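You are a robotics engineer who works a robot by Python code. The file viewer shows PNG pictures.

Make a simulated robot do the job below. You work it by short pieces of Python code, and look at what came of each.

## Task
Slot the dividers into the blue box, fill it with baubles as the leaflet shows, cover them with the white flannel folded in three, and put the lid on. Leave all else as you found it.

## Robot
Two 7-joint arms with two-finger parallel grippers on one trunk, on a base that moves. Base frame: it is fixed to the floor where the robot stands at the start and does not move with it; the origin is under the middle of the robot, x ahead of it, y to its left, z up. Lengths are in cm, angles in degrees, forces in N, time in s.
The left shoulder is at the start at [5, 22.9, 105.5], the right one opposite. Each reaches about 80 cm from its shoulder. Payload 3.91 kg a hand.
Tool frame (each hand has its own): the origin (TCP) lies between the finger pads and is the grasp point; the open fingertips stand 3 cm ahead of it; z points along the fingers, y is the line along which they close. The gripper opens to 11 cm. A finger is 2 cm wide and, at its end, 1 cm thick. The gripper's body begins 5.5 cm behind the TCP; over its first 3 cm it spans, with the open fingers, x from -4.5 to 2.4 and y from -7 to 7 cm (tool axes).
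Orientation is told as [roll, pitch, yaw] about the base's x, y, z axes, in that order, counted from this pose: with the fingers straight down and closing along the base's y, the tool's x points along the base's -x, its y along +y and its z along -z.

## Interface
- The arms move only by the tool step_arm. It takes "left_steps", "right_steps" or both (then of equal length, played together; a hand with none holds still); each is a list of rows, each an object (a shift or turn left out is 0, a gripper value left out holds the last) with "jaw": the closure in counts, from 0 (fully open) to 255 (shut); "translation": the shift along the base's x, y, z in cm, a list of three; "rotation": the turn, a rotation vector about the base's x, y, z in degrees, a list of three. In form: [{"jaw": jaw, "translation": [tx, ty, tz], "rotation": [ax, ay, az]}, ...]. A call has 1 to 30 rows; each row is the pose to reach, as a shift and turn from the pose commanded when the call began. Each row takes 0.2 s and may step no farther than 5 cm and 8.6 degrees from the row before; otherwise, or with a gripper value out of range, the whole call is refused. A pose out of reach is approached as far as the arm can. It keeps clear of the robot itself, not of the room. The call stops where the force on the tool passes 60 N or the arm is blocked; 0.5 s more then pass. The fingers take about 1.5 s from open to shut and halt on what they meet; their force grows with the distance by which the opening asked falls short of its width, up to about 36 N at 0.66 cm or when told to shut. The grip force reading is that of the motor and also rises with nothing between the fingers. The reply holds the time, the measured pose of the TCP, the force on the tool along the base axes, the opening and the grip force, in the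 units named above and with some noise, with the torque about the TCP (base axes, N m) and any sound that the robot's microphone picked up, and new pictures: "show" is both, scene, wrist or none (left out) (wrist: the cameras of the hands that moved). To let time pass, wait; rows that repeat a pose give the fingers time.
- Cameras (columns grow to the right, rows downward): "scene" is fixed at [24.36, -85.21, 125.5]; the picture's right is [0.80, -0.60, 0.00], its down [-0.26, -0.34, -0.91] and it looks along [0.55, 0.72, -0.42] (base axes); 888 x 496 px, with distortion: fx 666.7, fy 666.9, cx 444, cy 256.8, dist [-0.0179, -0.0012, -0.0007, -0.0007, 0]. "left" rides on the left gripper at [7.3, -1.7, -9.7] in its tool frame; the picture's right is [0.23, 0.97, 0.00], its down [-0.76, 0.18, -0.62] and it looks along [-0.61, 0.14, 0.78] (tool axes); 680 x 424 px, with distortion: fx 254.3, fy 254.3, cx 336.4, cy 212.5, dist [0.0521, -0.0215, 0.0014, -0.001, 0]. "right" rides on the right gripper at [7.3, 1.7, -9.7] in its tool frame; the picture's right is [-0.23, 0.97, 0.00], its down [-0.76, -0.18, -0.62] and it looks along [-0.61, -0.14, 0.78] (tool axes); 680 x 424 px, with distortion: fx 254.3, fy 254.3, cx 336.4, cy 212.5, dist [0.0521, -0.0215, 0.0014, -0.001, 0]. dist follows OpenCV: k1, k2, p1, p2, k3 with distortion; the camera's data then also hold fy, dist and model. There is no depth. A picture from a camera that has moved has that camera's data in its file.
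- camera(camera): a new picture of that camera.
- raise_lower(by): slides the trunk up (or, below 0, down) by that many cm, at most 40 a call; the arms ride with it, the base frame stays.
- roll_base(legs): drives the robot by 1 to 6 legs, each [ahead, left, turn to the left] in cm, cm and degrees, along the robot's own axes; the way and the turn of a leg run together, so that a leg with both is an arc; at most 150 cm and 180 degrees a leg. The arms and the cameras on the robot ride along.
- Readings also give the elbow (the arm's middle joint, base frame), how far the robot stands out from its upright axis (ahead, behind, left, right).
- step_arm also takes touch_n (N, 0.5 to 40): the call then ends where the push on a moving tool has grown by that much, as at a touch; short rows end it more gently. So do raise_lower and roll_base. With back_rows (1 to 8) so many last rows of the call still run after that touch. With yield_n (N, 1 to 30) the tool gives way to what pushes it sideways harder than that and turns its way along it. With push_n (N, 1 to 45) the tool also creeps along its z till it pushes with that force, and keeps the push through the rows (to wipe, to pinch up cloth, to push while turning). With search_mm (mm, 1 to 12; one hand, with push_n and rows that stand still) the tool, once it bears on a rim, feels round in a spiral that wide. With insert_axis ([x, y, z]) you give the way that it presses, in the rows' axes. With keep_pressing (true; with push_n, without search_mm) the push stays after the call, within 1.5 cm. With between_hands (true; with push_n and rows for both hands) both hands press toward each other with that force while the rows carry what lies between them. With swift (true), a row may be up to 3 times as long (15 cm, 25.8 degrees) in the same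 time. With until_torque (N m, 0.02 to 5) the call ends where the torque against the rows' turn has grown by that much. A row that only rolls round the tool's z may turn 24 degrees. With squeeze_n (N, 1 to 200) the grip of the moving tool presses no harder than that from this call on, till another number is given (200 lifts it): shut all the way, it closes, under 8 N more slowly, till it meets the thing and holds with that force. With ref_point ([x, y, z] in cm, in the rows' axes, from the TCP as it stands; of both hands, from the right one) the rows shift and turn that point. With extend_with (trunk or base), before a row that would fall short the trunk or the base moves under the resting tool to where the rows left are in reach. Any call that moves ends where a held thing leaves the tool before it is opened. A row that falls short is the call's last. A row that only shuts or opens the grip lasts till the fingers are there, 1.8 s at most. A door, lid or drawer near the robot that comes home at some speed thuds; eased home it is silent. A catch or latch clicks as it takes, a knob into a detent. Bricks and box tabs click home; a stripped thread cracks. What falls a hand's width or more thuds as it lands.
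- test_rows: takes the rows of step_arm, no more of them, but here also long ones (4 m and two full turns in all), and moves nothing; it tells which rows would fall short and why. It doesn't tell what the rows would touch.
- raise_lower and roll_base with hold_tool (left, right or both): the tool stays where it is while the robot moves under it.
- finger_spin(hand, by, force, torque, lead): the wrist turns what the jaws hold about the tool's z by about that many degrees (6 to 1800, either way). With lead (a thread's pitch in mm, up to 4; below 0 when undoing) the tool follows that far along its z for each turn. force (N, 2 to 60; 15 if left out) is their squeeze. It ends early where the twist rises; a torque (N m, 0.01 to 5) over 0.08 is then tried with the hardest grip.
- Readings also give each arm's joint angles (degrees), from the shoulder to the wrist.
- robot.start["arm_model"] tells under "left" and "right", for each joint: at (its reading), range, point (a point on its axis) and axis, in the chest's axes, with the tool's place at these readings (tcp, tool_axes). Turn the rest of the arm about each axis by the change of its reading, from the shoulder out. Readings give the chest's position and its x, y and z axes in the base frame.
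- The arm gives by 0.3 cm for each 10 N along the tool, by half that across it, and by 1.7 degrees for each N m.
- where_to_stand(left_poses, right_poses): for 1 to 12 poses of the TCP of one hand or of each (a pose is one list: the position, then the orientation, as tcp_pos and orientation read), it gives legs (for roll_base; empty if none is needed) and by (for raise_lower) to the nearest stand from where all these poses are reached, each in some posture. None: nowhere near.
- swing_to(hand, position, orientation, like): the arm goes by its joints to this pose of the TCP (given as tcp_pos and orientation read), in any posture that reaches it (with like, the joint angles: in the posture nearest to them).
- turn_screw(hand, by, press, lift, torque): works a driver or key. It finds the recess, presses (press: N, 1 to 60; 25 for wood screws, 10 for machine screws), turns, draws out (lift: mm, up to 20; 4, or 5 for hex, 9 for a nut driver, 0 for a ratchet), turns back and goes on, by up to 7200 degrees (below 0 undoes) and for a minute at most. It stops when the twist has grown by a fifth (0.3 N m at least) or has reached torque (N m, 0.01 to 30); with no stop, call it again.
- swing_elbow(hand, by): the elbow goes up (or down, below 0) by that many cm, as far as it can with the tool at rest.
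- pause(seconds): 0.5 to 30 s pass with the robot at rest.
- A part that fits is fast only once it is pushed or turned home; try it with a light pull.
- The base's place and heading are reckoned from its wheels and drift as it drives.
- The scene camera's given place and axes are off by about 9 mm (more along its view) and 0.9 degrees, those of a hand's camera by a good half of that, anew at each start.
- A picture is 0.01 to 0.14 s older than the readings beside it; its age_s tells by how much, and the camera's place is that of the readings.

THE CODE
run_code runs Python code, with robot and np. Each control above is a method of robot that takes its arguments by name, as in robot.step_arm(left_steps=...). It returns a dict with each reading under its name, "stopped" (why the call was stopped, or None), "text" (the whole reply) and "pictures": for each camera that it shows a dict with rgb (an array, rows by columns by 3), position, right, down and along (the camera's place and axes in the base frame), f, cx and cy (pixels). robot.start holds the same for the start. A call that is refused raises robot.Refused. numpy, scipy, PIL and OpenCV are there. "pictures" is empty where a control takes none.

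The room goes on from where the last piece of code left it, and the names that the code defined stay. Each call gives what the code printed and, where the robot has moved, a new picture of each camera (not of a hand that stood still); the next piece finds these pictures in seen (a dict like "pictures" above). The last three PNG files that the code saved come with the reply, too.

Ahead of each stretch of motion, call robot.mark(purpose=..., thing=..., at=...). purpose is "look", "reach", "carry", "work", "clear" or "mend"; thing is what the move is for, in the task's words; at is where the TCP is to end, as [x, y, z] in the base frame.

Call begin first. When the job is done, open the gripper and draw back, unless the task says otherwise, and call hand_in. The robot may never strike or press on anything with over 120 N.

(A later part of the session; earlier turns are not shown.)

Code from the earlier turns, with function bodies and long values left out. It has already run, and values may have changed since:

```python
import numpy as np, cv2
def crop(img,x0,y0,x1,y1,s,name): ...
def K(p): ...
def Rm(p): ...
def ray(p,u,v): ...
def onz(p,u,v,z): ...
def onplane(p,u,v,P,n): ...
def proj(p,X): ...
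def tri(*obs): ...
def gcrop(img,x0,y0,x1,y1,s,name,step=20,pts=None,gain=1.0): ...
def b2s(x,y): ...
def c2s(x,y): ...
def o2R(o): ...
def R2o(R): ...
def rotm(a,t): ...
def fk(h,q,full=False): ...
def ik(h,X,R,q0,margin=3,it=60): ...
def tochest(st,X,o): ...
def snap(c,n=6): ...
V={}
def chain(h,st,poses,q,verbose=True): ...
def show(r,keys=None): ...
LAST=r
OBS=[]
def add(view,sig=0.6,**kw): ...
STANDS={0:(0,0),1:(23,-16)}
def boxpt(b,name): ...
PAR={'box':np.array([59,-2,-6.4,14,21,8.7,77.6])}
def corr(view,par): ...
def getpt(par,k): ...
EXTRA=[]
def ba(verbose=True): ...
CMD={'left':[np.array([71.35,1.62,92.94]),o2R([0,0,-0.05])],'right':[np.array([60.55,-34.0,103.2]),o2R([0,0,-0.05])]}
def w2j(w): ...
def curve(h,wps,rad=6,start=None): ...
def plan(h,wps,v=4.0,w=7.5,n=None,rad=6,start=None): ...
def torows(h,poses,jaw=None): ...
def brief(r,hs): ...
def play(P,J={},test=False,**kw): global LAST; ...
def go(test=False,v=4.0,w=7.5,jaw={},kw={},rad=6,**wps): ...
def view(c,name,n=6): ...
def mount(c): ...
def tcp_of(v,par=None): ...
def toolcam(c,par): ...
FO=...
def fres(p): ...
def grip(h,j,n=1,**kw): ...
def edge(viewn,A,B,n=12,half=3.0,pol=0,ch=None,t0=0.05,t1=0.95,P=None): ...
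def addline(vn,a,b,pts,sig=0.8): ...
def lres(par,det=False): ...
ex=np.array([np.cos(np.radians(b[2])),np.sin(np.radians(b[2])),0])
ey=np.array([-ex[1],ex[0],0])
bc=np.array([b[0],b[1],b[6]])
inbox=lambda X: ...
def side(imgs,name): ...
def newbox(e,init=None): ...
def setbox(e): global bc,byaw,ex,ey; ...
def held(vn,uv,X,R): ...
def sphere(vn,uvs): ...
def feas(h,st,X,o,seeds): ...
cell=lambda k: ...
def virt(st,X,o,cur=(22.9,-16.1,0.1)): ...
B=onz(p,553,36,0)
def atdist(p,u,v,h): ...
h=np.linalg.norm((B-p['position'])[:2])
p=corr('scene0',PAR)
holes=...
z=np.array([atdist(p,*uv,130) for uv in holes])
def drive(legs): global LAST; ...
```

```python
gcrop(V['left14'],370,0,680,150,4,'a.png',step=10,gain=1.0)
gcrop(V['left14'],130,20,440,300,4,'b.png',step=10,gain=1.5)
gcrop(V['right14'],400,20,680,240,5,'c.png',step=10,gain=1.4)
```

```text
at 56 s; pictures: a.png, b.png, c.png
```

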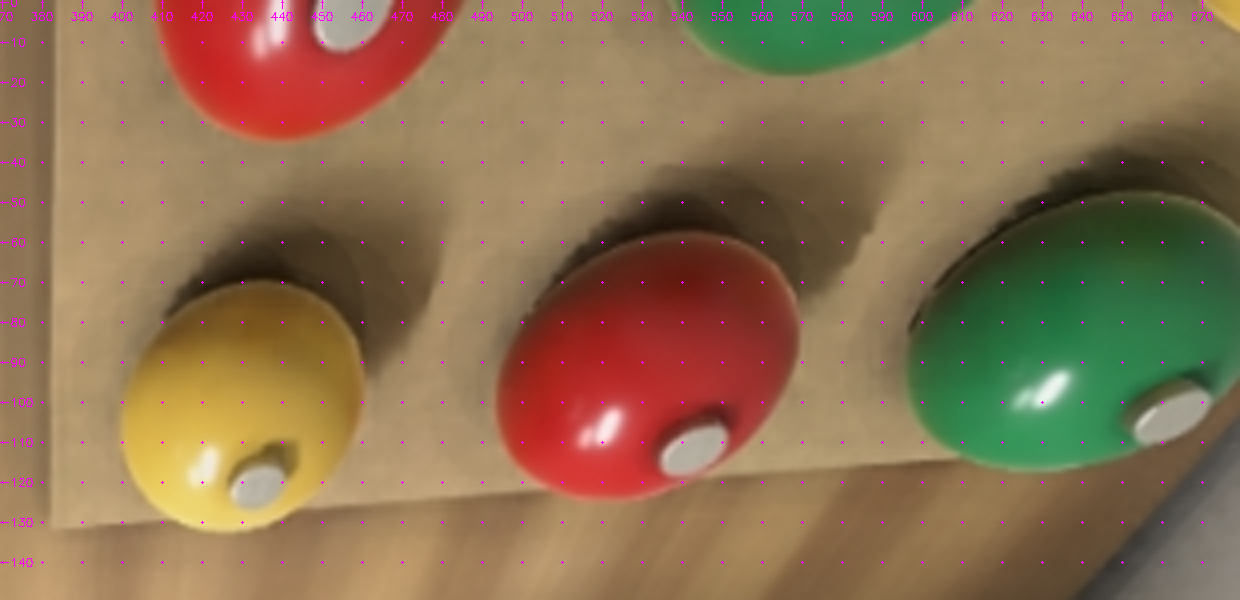

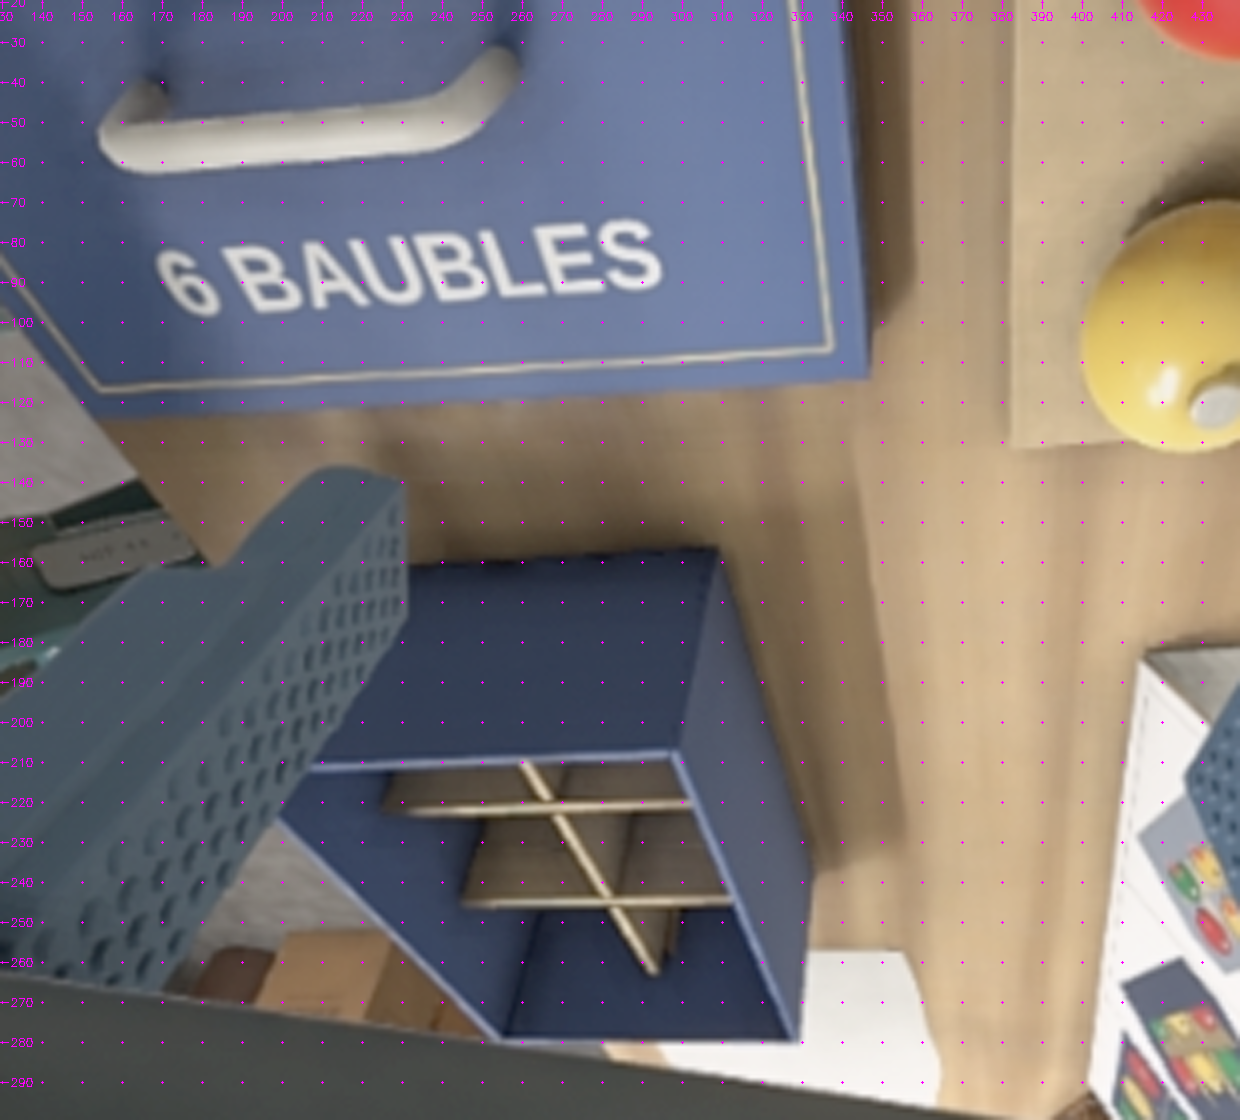

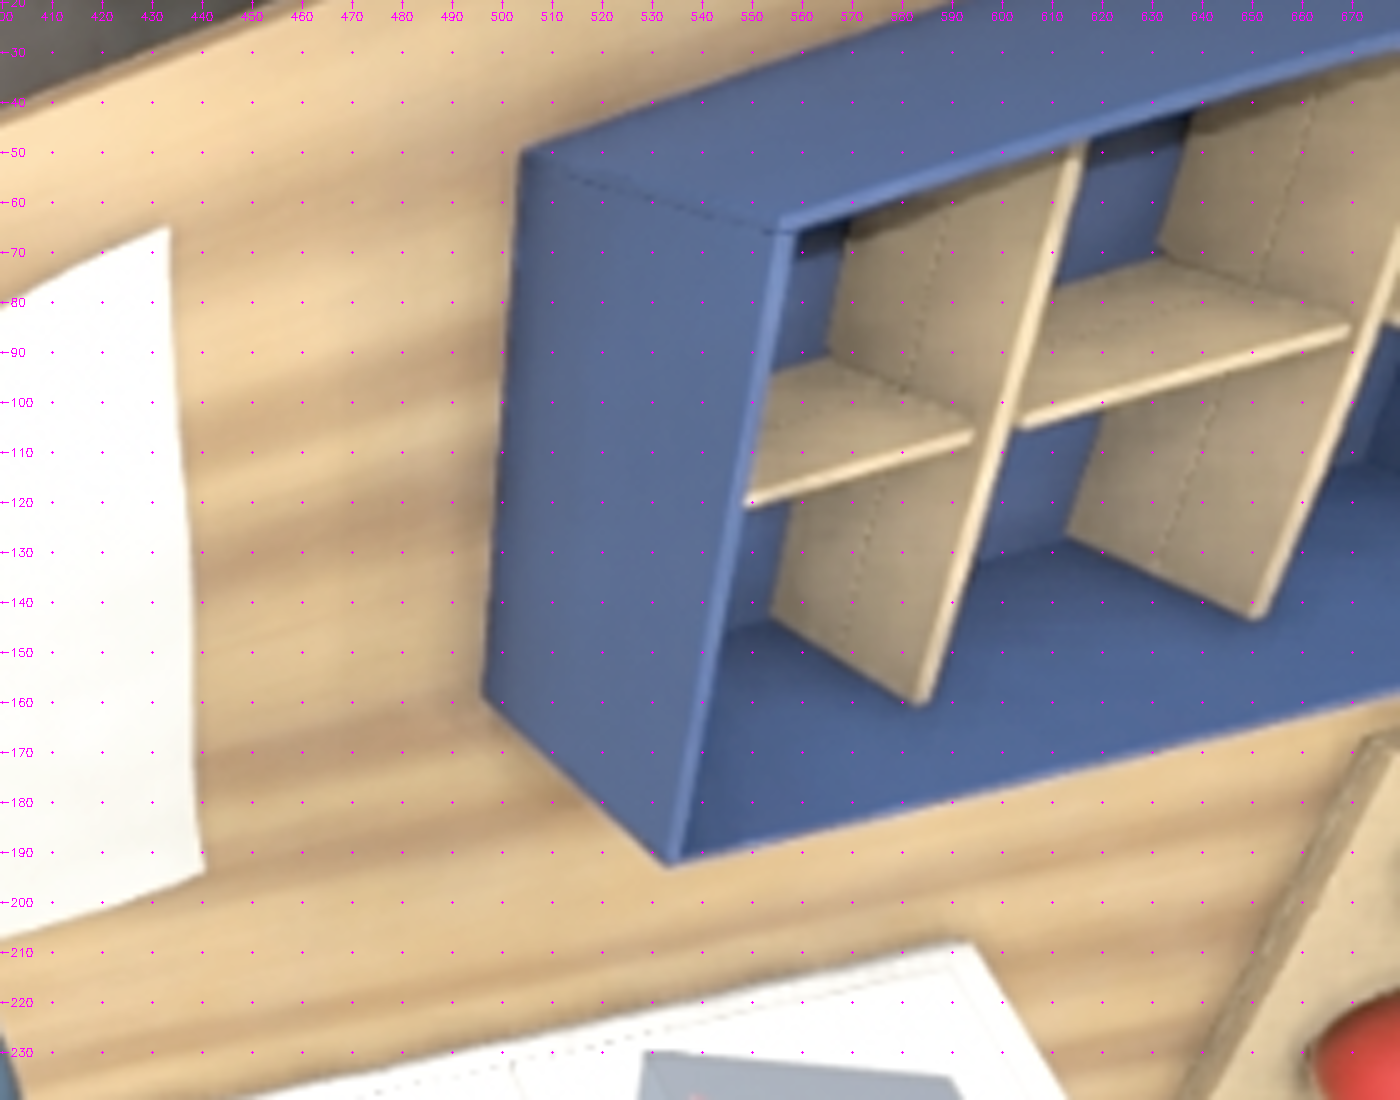

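```python
add('left14',kY1=(433.8,121),kR2=(543,111.7),kG2=(662.7,102.8),kR1=(457.5,3.5),trayNRt=(382.5,131.5),lidFRl=(337.3,106.5),lidNRl=(154.5,116.8),CFLb=(309,156.3),CFLt=(298.7,207.5),CFRt=(329.3,280),CNRt=(253.5,280),CFRb=(333,238),cFL=(355.7,257.3))
add('right14',CNRb=(504,49.5),CNRt=(555,63.3),CFRb=(496,158.7),CFRt=(533.3,193.3),cNL=(433.7,64.5),cFL=(440.7,193.7),leafL=(594,207.8),cNR=(199.5,151.5),cFR=(261.5,242))
add('right0',cNR=(150.5,190.5))
add('right13',cNL=(545.5,20.5),cFL=(460.5,175),cFR=(238,147),sig=1.0)
OBS[:]=[o if o[:2]!=('left14','kR1') else (*o[:4],1.5) for o in OBS]
import time;t0=time.time()
ba(['box','pose','cam','st','p_k','p_c','p_lid']);setbox('C');print(time.time()-t0)
print(onz(corr('scene0',PAR),421.3,171.7,82.05))
```

```text
rms px 0.35 [('right1', 's1nb', [0.4, -1.4]), ('right1', 's2nb', [-0.0, -1.4]), ('right12', 'CNLb', [0.3, -1.3]), ('right13', 'cFL', [-2.0, 0.4]), ('right14', 'CNRt', [1.3, 0.1])]
box [60.37 -1.21 -5.68 14.41 21.48  8.91 76.1 ] +- [0.07 0.08 0.13 0.02 0.04 0.03 0.1 ]
cam_scene [-0.2  -0.06 -1.61  0.65 -0.59 -0.14] +- [0.25 0.19 0.17 0.1  0.14 0.1 ]
cam_left [-0.08 -0.32  0.66  0.15 -0.06  0.88] +- [0.04 0.07 0.09 0.08 0.09 0.08]
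cam_right [-0.17 -0.38 -0.12  0.03 -0.51  0.12] +- [0.03 0.07 0.09 0.08 0.07 0.07]
st_0 [ 0.29 -0.09  0.37] +- [0.09 0.18 0.14]
p_cFL [ 69.33 -20.88  76.15] +- [0.08 0.08 0.12]
p_cFR [ 66.55 -54.08  76.19] +- [0.12 0.09 0.13]
p_cNL [ 50.21 -18.54  76.19] +- [0.08 0.08 0.12]
p_lidFLl [76.31 29.77 78.34] +- [0.16 0.26 0.22]
p_lidFRl [74.52 16.5  78.36] +- [0.07 0.08 0.11]
p_lidNRb [53.23 18.51 76.11] +- [0.1  0.11 0.13]
p_lidNRl [54.24 19.28 78.37] +- [0.09 0.09 0.12]
pose_B [60.28 -1.2  -5.75] +- [0.07 0.08 0.14]
pose_C [60.32 -0.93 -5.67] +- [0.06 0.07 0.13]
p_kG1 [92.74 23.02 82.03] +- [0.3  0.3  0.24]
p_kR2 [91.92 14.6  82.11] +- [0.09 0.09 0.12]
p_kY1 [83.42 15.53 82.13] +- [0.08 0.08 0.12]
st_1 [0.19 0.27 0.21] +- [0.07 0.1  0.09]
p_cNR [ 47.32 -51.24  76.51] +- [0.18 0.48 0.6 ]
p_kG2 [100.32  13.76  82.18] +- [0.12 0.1  0.13]
p_kR1 [84.33 23.73 82.04] +- [0.1  0.1  0.17]
7.102163076400757
[101.23595099  22.08515879  82.05      ]
at 56 s; pictures: none, as the robot has not moved
```

```python
def hline(obs):
    A=[];b=[]
    for vn,u,v in obs:
        o,d=ray(corr(vn,PAR),u,v);n=np.array([-d[1],d[0]]);n/=np.linalg.norm(n);A.append(n);b.append(n@o[:2])
    return np.linalg.lstsq(np.array(A),np.array(b),rcond=None)[:2]
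print('wall corner',hline([('scene0',346,160),('scene0',340,40),('left0',436,258),('left0',460,302),('left1',530,264),('left1',560,305),('right0',655,237),('right0',675,252)]))
print('table far',onz(corr('right2',PAR),347,279.5,76.1),onz(corr('left14',PAR),650,140,76.1),onz(corr('left14',PAR),560,233,76.1))
CMD['left']=[np.array([76.95,21.25,96.1]),o2R([0.05,-15,-117.3])]
k=PAR['p_kY1']
robot.mark(purpose='reach',thing='yellow bauble',at=[k[0],k[1],84.6])
r=go(left=[([k[0],k[1],90],[0,0,-75],3),([k[0],k[1],86.3],[0,0,-70])],jaw={'left':w2j(1.8)})
view('left','left15');view('scene','scene15')
gcrop(V['left15'],260,100,420,260,7,'a.png',step=10)
gcrop(V['scene15'],335,160,400,235,12,'b.png',step=10)
```

```text
wall corner (array([116.94318838,  82.01321545]), array([6.56254657]))
table far [100.80468024 -61.00519649  76.1       ] [108.00011713   3.91099153  76.1       ] [106.23171361 -15.6350453   76.1       ]
t 57.9 stopped: None
  left [83.44, 15.46, 86.36] [0.1, -0.1, -69.9] F [-0.3, 0.8, -0.1] T [0.01, 0.02, 0.0] w 1.9 g 0.0 q [70.6, 60.6, -64.7, 101.9, 82.3, -99.8, -4.0] el [69.79, 41.47, 100.48]
  > left joints allow a turn about the tool's z of: [160.0, -170.0]
at 58 s; pictures: scene, left, a.png, b.png
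```

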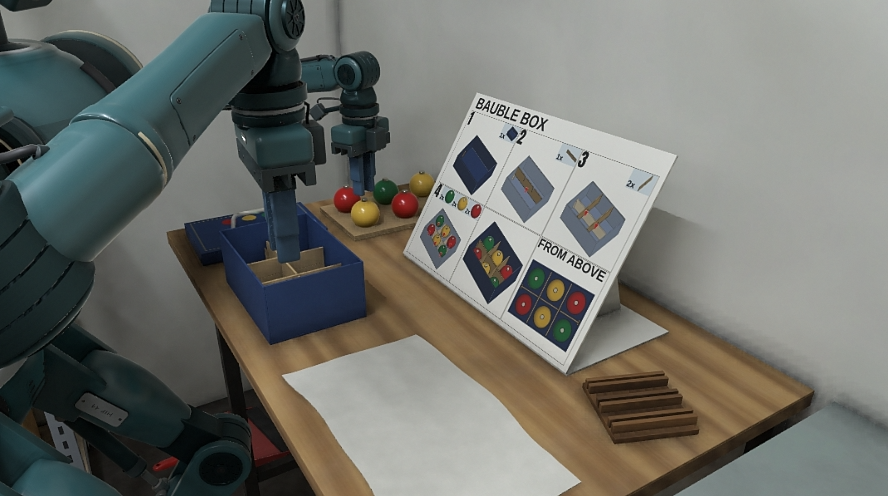

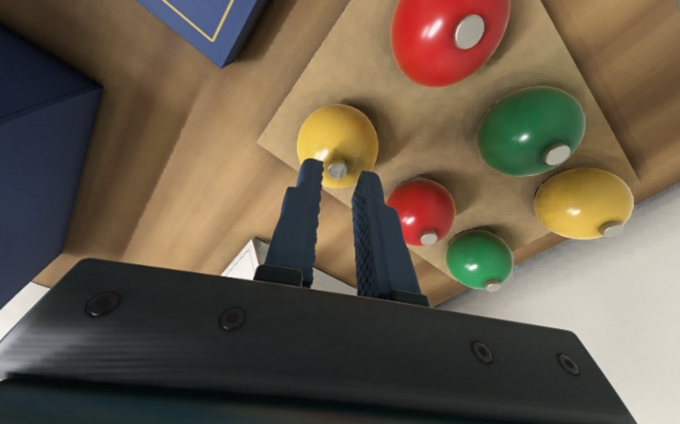

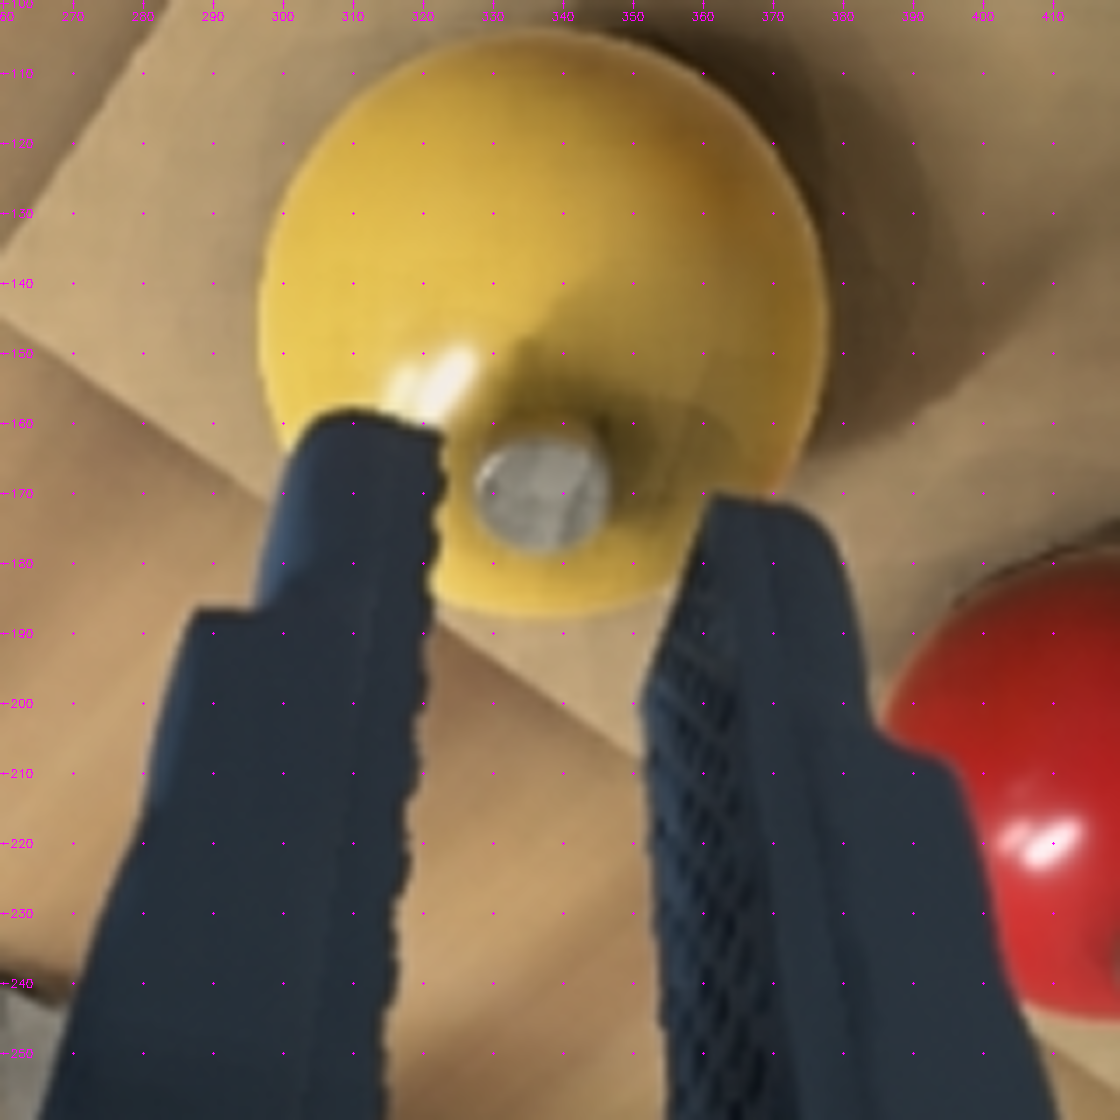

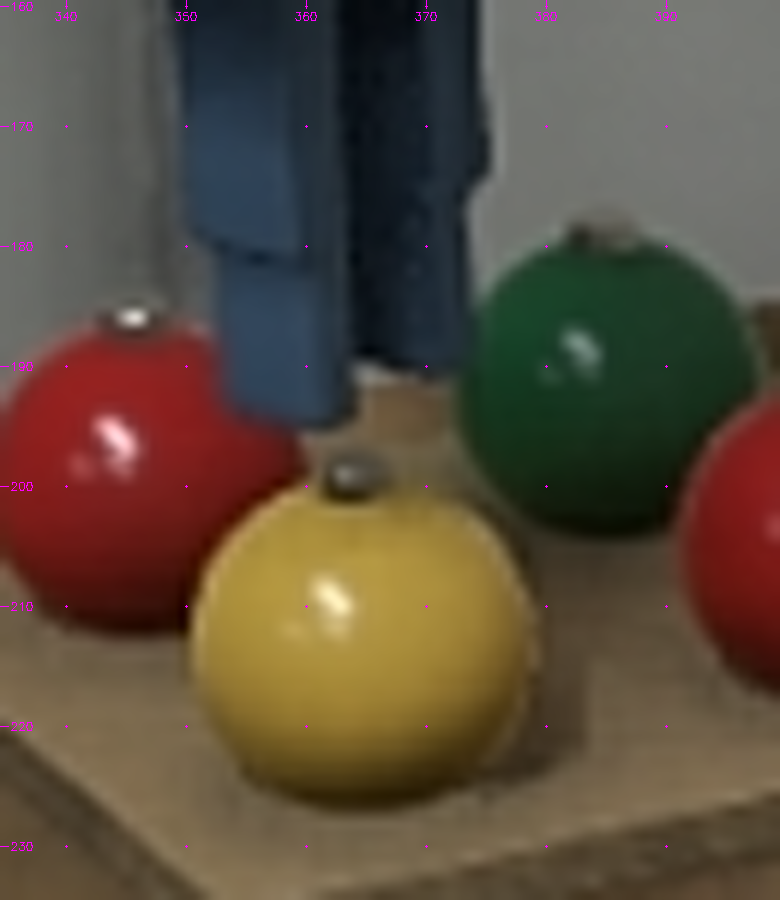

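```python
def capc(vn,u,v,rad=14):
    img=V[vn]['rgb'].astype(float);x0,y0=int(u)-rad-6,int(v)-rad-6;sub=img[max(0,y0):y0+2*rad+13,max(0,x0):x0+2*rad+13];x0,y0=max(0,x0),max(0,y0)
    s=cv2.resize(sub,None,fx=4,fy=4,interpolation=cv2.INTER_LINEAR);mx=s.max(2);mn=s.min(2)
    m=((mx-mn)/np.maximum(mx,1)<0.3)&(mn>70)
    n,lab,st_,cen=cv2.connectedComponentsWithStats(m.astype(np.uint8));l=lab[int((v-y0+.5)*4),int((u-x0+.5)*4)]
    return (cen[l][0]+.5)/4-.5+x0,(cen[l][1]+.5)/4-.5+y0,st_[l,2]/4,st_[l,3]/4
for nm,uv in dict(kY1=(337,170),kR1=(469,31),kG1=(557,155),kY2=(611,230),kR2=(428,238),kG2=(493,286)).items():print(nm,np.round(capc('left15',*uv),1))
gcrop(V['left15'],400,0,650,300,4,'a.png',step=10)
```

```text
kY1 [337.  170.1  19.   15.5]
kR1 [468.9  31.5  28.8  33.2]
kG1 [558.9 155.3  41.   36.2]
kY2 [614.7 237.7  41.   40.2]
kR2 [428.8 239.1  16.   12.2]
kG2 [495.7 292.9  41.   41. ]
at 58 s; pictures: a.png
```

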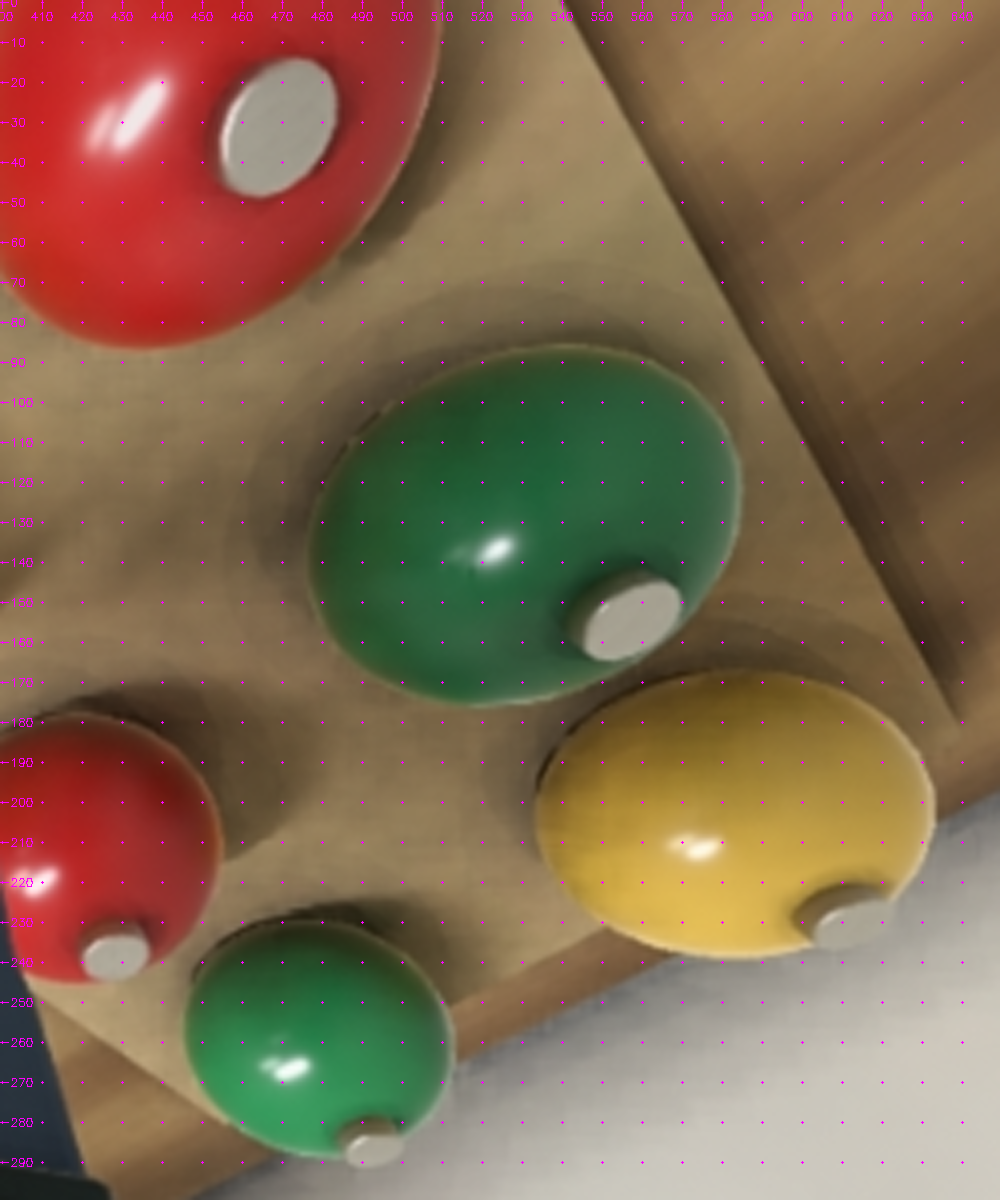

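```python
add('left15',kY1=(337,170.1),kR1=(469,31.3),kG1=(557.3,154.3),kY2=(613.3,230.3),kR2=(428.7,238.7),kG2=(493.3,286.7),trayNRt=(257.5,142))
FO['left']+=[(1.9,-1,1,322.8,161.2),(1.9,1,1,361.5,170),(1.9,1,-1,351,200)]
EXTRA.append(lambda p:[(p['p_'+k][2]-p['p_kY1'][2])/0.03 for k in('kR1','kG1','kY2','kR2','kG2')])
PAR['p_kY2']=np.array([101.2,22.1,82.1])
ba(['pose_C','cam_left','p_k','fing']);setbox('C')
Xt,Rt=tcp_of('left15');t=Rt.T@(PAR['p_kY1']-Xt);print('cap in tool',t.round(2),Xt.round(2))
p=corr('left15',PAR);print('cap dia',np.linalg.norm(onz(p,456,42,82.1)-onz(p,482.5,20,82.1)),np.linalg.norm(onz(p,327.5,169,82.1)-onz(p,346.5,171,82.1)))
```

```text
rms px 0.38 [('left14', 'kR1', [-0.2, -3.0]), ('right1', 's1nb', [0.4, -1.4]), ('right1', 's2nb', [-0.0, -1.4]), ('right12', 'CNLb', [0.3, -1.3]), ('right13', 'cFL', [-2.0, 0.4]), ('right14', 'CNRt', [1.3, 0.1]), ('scene0', 'trayNRt', [-0.0, 1.3])]
cam_left [-0.07 -0.34  0.67  0.19 -0.05  0.89] +- [0.03 0.07 0.09 0.08 0.08 0.08]
fing [0.97 2.92 0.09] +- [0.02 0.1  0.02]
pose_C [60.33 -0.92 -5.7 ] +- [0.05 0.06 0.12]
p_kG1 [92.75 22.99 82.15] +- [0.09 0.07 0.11]
p_kR2 [91.91 14.61 82.14] +- [0.07 0.06 0.11]
p_kY1 [83.41 15.54 82.15] +- [0.05 0.06 0.11]
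p_kG2 [100.34  13.73  82.16] +- [0.09 0.07 0.11]
p_kR1 [84.32 23.91 82.15] +- [0.06 0.06 0.11]
p_kY2 [101.26  22.08  82.15] +- [0.12 0.07 0.11]
cap in tool [-0.01 -0.05  4.12] [83.46 15.57 86.27]
cap dia 1.1108464581248407 1.1153089243109497
at 58 s; pictures: none, as the robot has not moved
```

```python
def down(h,zs,**kw):
    X0,Rc=CMD[h][0].copy(),CMD[h][1].copy()
    r=play({h:[(np.array([X0[0],X0[1],z]),Rc) for z in zs]},**kw)
    if r['stopped']: CMD[h]=[np.array([X0[0],X0[1],r[h+'_tcp_pos'][2]]),Rc]
    return r
r=down('left',[85.7,85.2,84.9,84.7,84.55,84.4,84.25,84.1],touch_n=2)
view('left','left16');view('scene','scene16')
gcrop(V['left16'],280,120,400,240,8,'a.png',step=10)
gcrop(V['scene16'],335,160,400,235,12,'b.png',step=10)
```

```text
t 59.8 stopped: stopped in row 7 (left hand): the force on the tool changed by as much as was asked; the commanded pose now lies on the row's line, as far along as the tool got
  left [83.38, 15.57, 84.44] [0.1, -0.1, -70.0] F [-0.2, 0.2, 1.1] T [-0.01, 0.01, 0.01] w 1.9 g 0.0 q [68.6, 60.9, -65.3, 102.0, 81.1, -97.6, -4.3] el [69.52, 41.65, 99.8]
  > left joints allow a turn about the tool's z of: [160.0, -180.0]
  > stopped in row 7 (left hand): the force on the tool changed by as much as was asked; the commanded pose now lies on the row's line, as far along as the tool got
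  (resynced left )
at 60 s; pictures: scene, left, a.png, b.png
```

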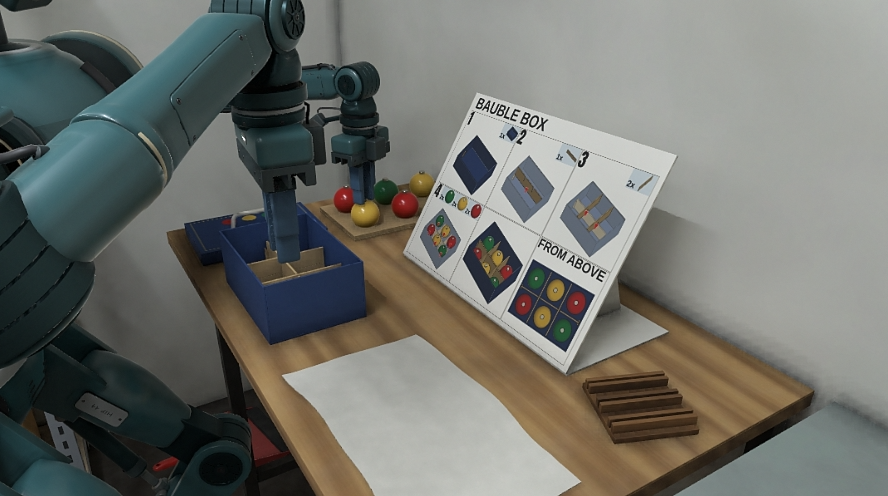

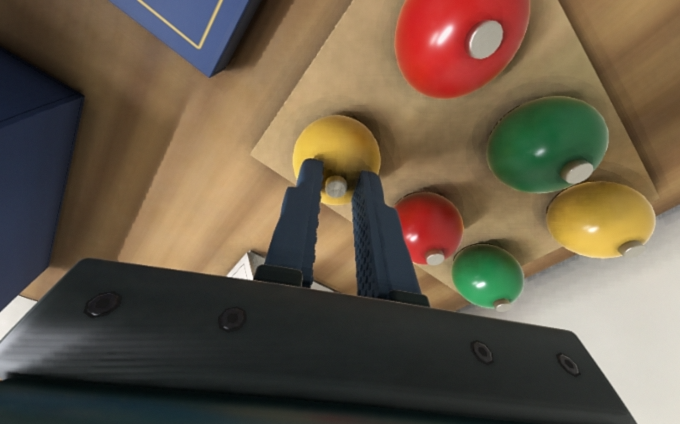

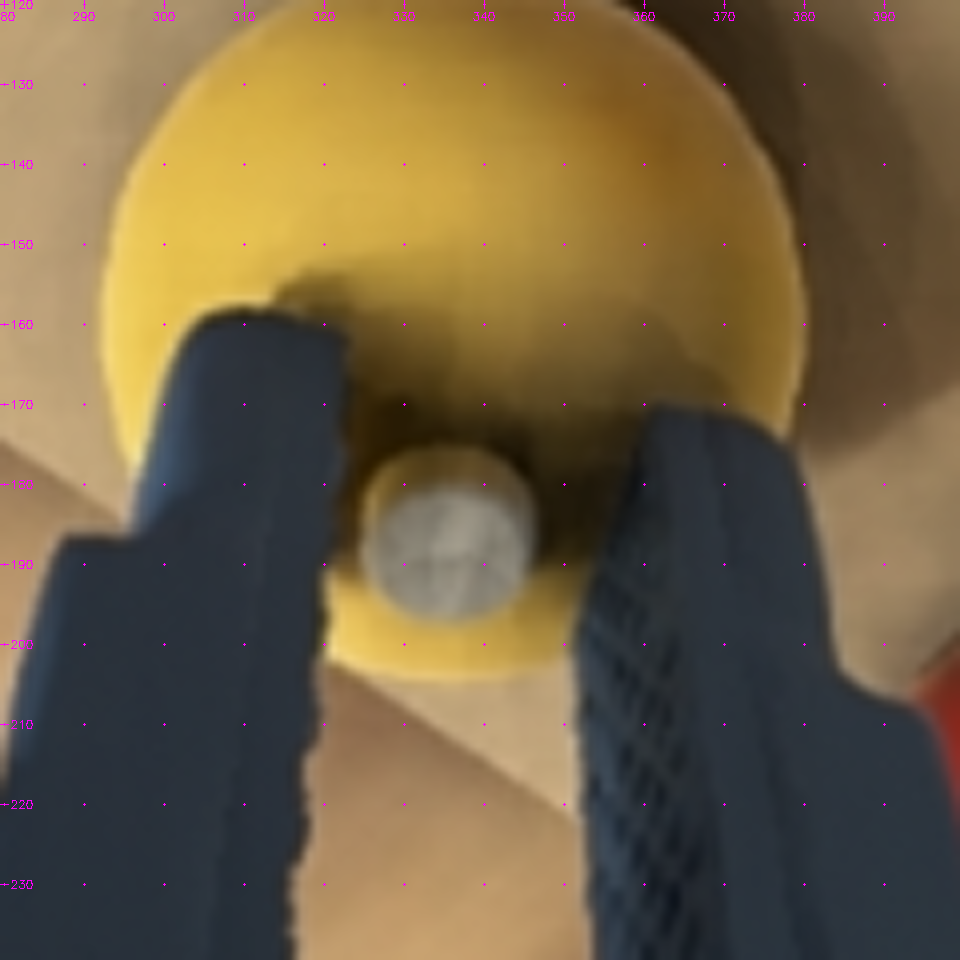

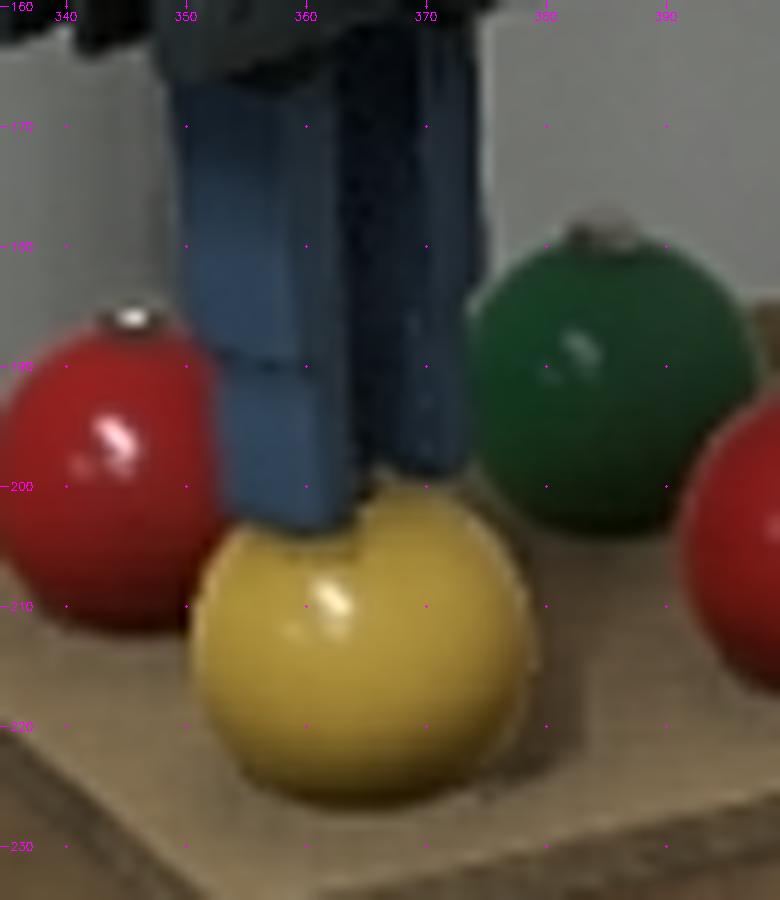

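```python
CMD['left'][0][2]=84.42
X0,Rc=CMD['left'];Xu=X0+[0,0,0.17]
r=play({'left':[(Xu,Rc),(Xu,Rc)]},{'left':[None,255]},squeeze_n=8)
view('left','left17')
gcrop(V['left17'],280,120,400,240,8,'a.png',step=10)
```

```text
t 60.9 stopped: None
  left [83.44, 15.45, 84.68] [0.1, -0.1, -70.0] F [0.9, 0.4, 2.9] T [-0.01, 0.0, 0.03] w 1.03 g 16.0 q [68.7, 60.9, -65.2, 102.0, 81.2, -97.8, -4.3] el [69.53, 41.9, 99.82]
  > left joints allow a turn about the tool's z of: [160.0, -180.0]
at 61 s; pictures: scene, left, a.png
```

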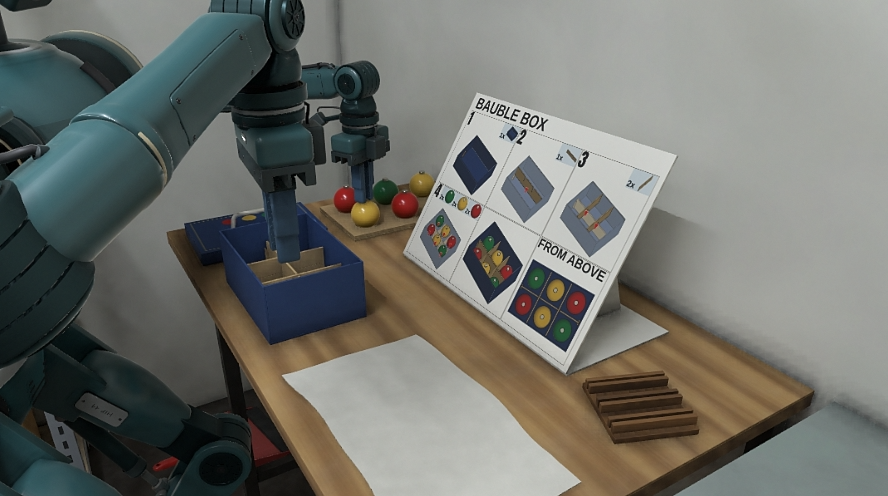

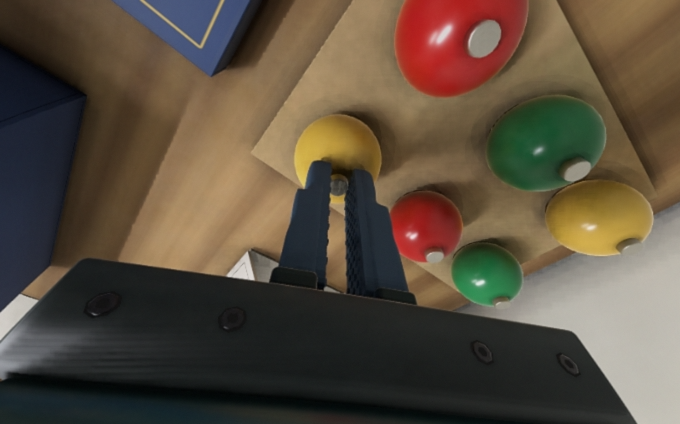

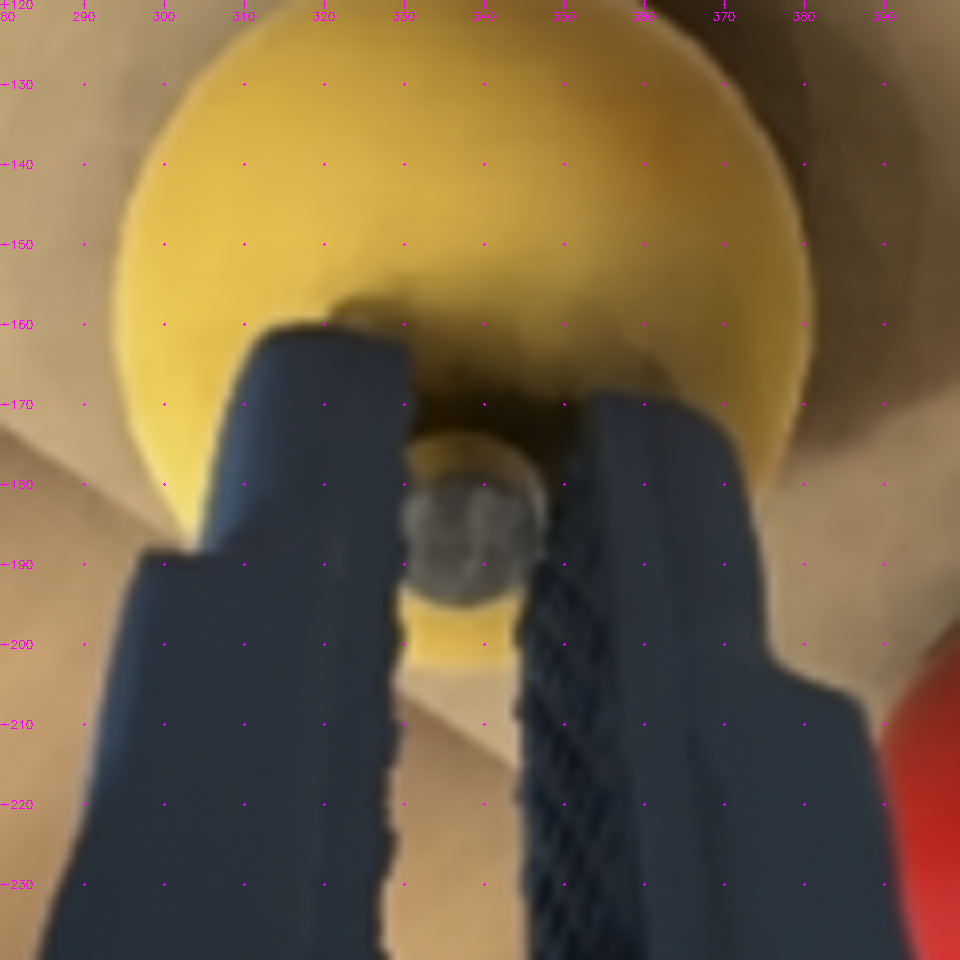

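```python
Tc=cell('NM');print(Tc)
robot.mark(purpose='carry',thing='yellow bauble',at=[Tc[0],Tc[1],84.0])
r=down('left',[84.9,85.5,86.2])
view('left','left18')
gcrop(V['left18'],280,120,400,240,8,'a.png',step=10)
```

```text
[56.79468524 -0.56461265 76.10277152]
t 62.0 stopped: None
  left [83.22, 15.52, 86.31] [0.0, -0.1, -70.0] F [1.3, 0.1, 0.2] T [0.02, -0.04, 0.02] w 1.02 g 16.3 q [70.2, 60.8, -64.2, 102.3, 82.3, -99.9, -3.9] el [69.72, 41.9, 100.19]
  > left joints allow a turn about the tool's z of: [160.0, -170.0]
at 62 s; pictures: scene, left, a.png
```

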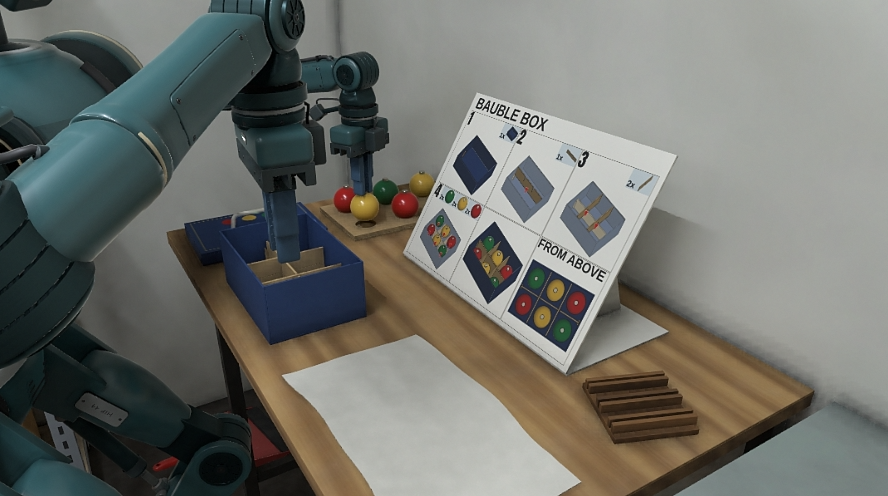

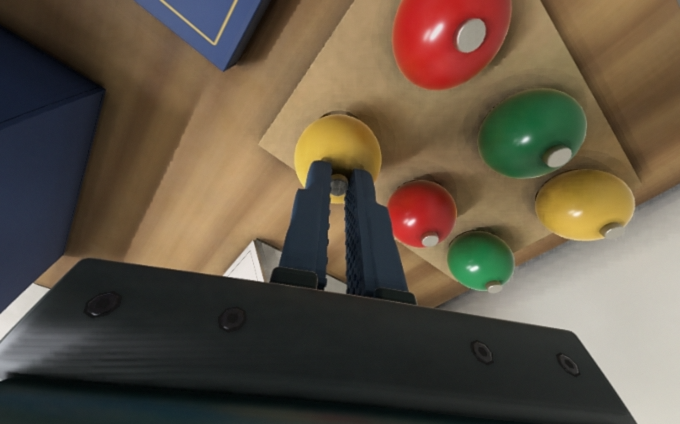

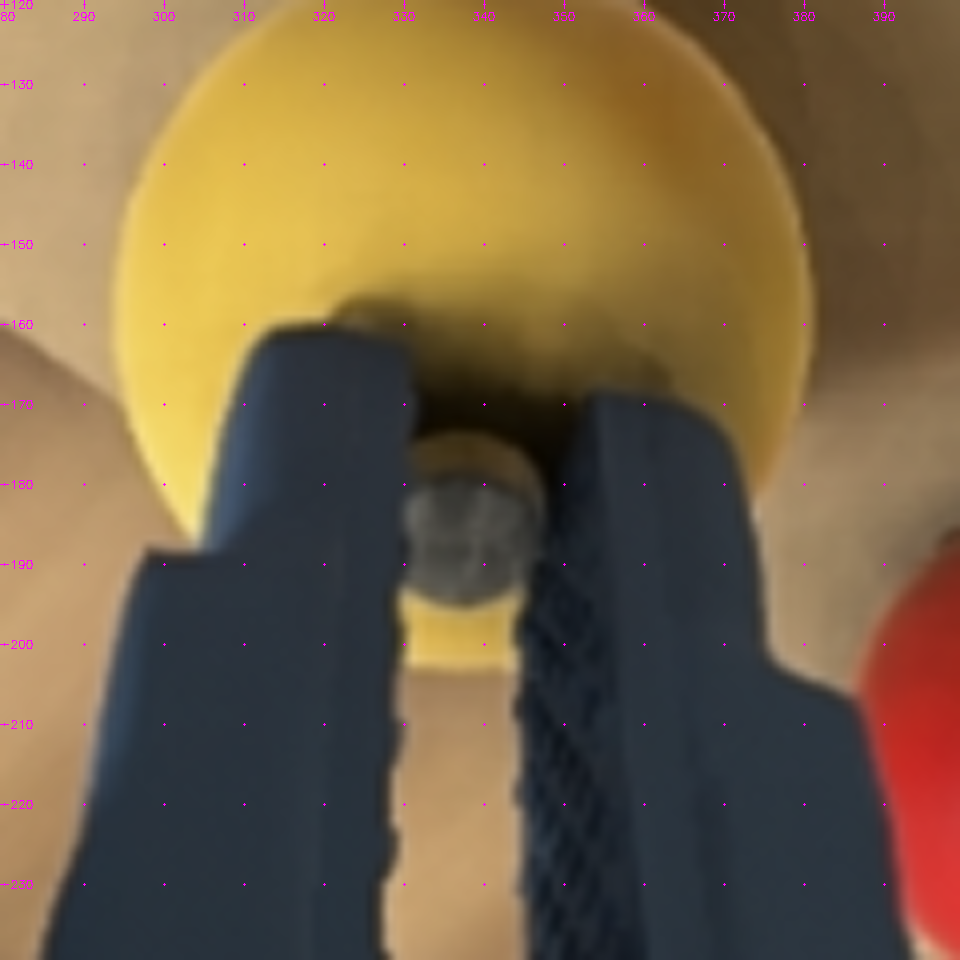

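```python
view('scene','scene18');gcrop(V['scene18'],335,170,400,240,12,'b.png',step=10)
A=dict(left=[([83.0,15.2,94.5],None,5),([Tc[0],Tc[1],94.5],[0,0,-70],2.5),([Tc[0],Tc[1],90.8],None)])
go(test=True,v=3.2,**A);
```

```text
every row is in reach
at 62 s; pictures: scene, b.png
```

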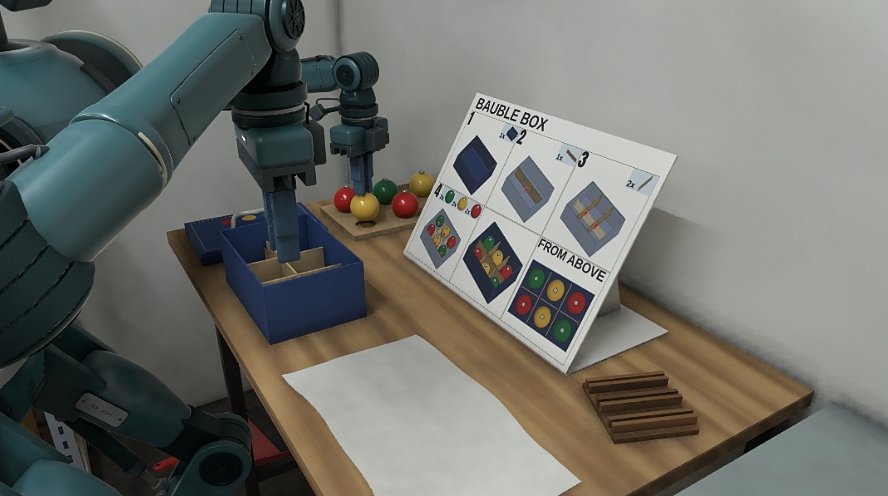

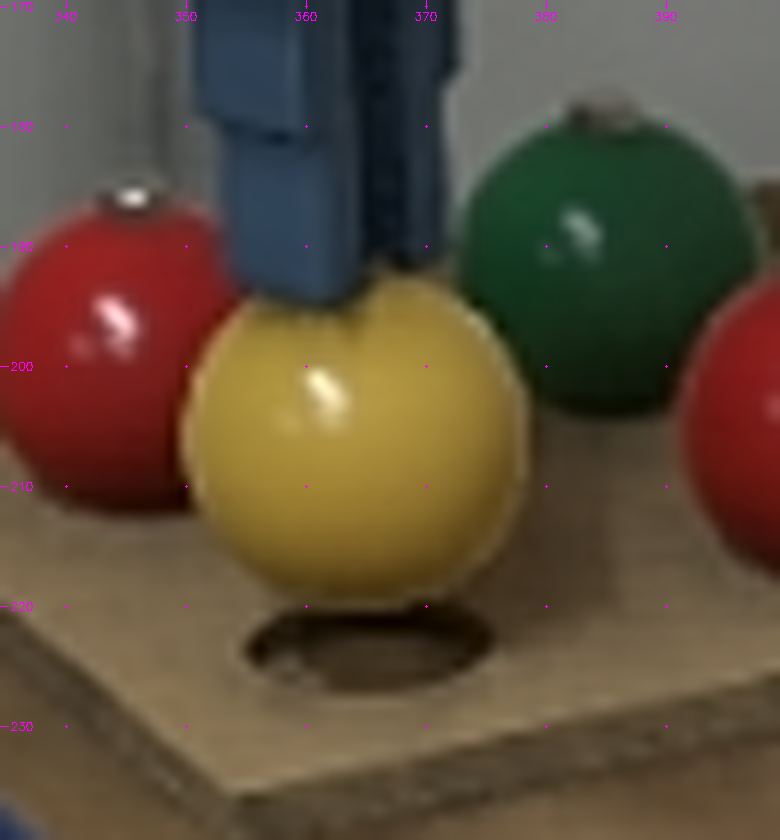

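```python
A=dict(left=[([83.0,15.2,95.2],None,5),([Tc[0],Tc[1],95.2],[0,0,-70],2.0),([Tc[0],Tc[1],90.8],None)])
r=go(v=3.2,**A)
view('left','left19');view('scene','scene19');view('right','right19')
cc=[bc+ex*a+ey*b_+[0,0,5.7] for a,b_ in((0,3.5),(0,-3.5),(-6.8,3.5),(-6.8,-3.5),(6.8,3.5),(6.8,-3.5))]
gcrop(V['left19'],150,0,600,290,3,'a.png',step=20,gain=1.4,pts=proj(corr('left19',PAR),cc))
```

```text
t 65.4 stopped: None
  left [56.64, -0.55, 90.9] [0.1, -0.1, -70.0] F [-0.3, -0.3, -0.9] T [0.0, 0.0, 0.0] w 1.02 g 15.6 q [92.8, 26.8, -81.9, 128.3, 97.7, -95.8, 59.6] el [74.36, 23.68, 106.63]
  > left joints allow a turn about the tool's z of: [230.0, -110.0]
at 65 s; pictures: scene, left, a.png
```

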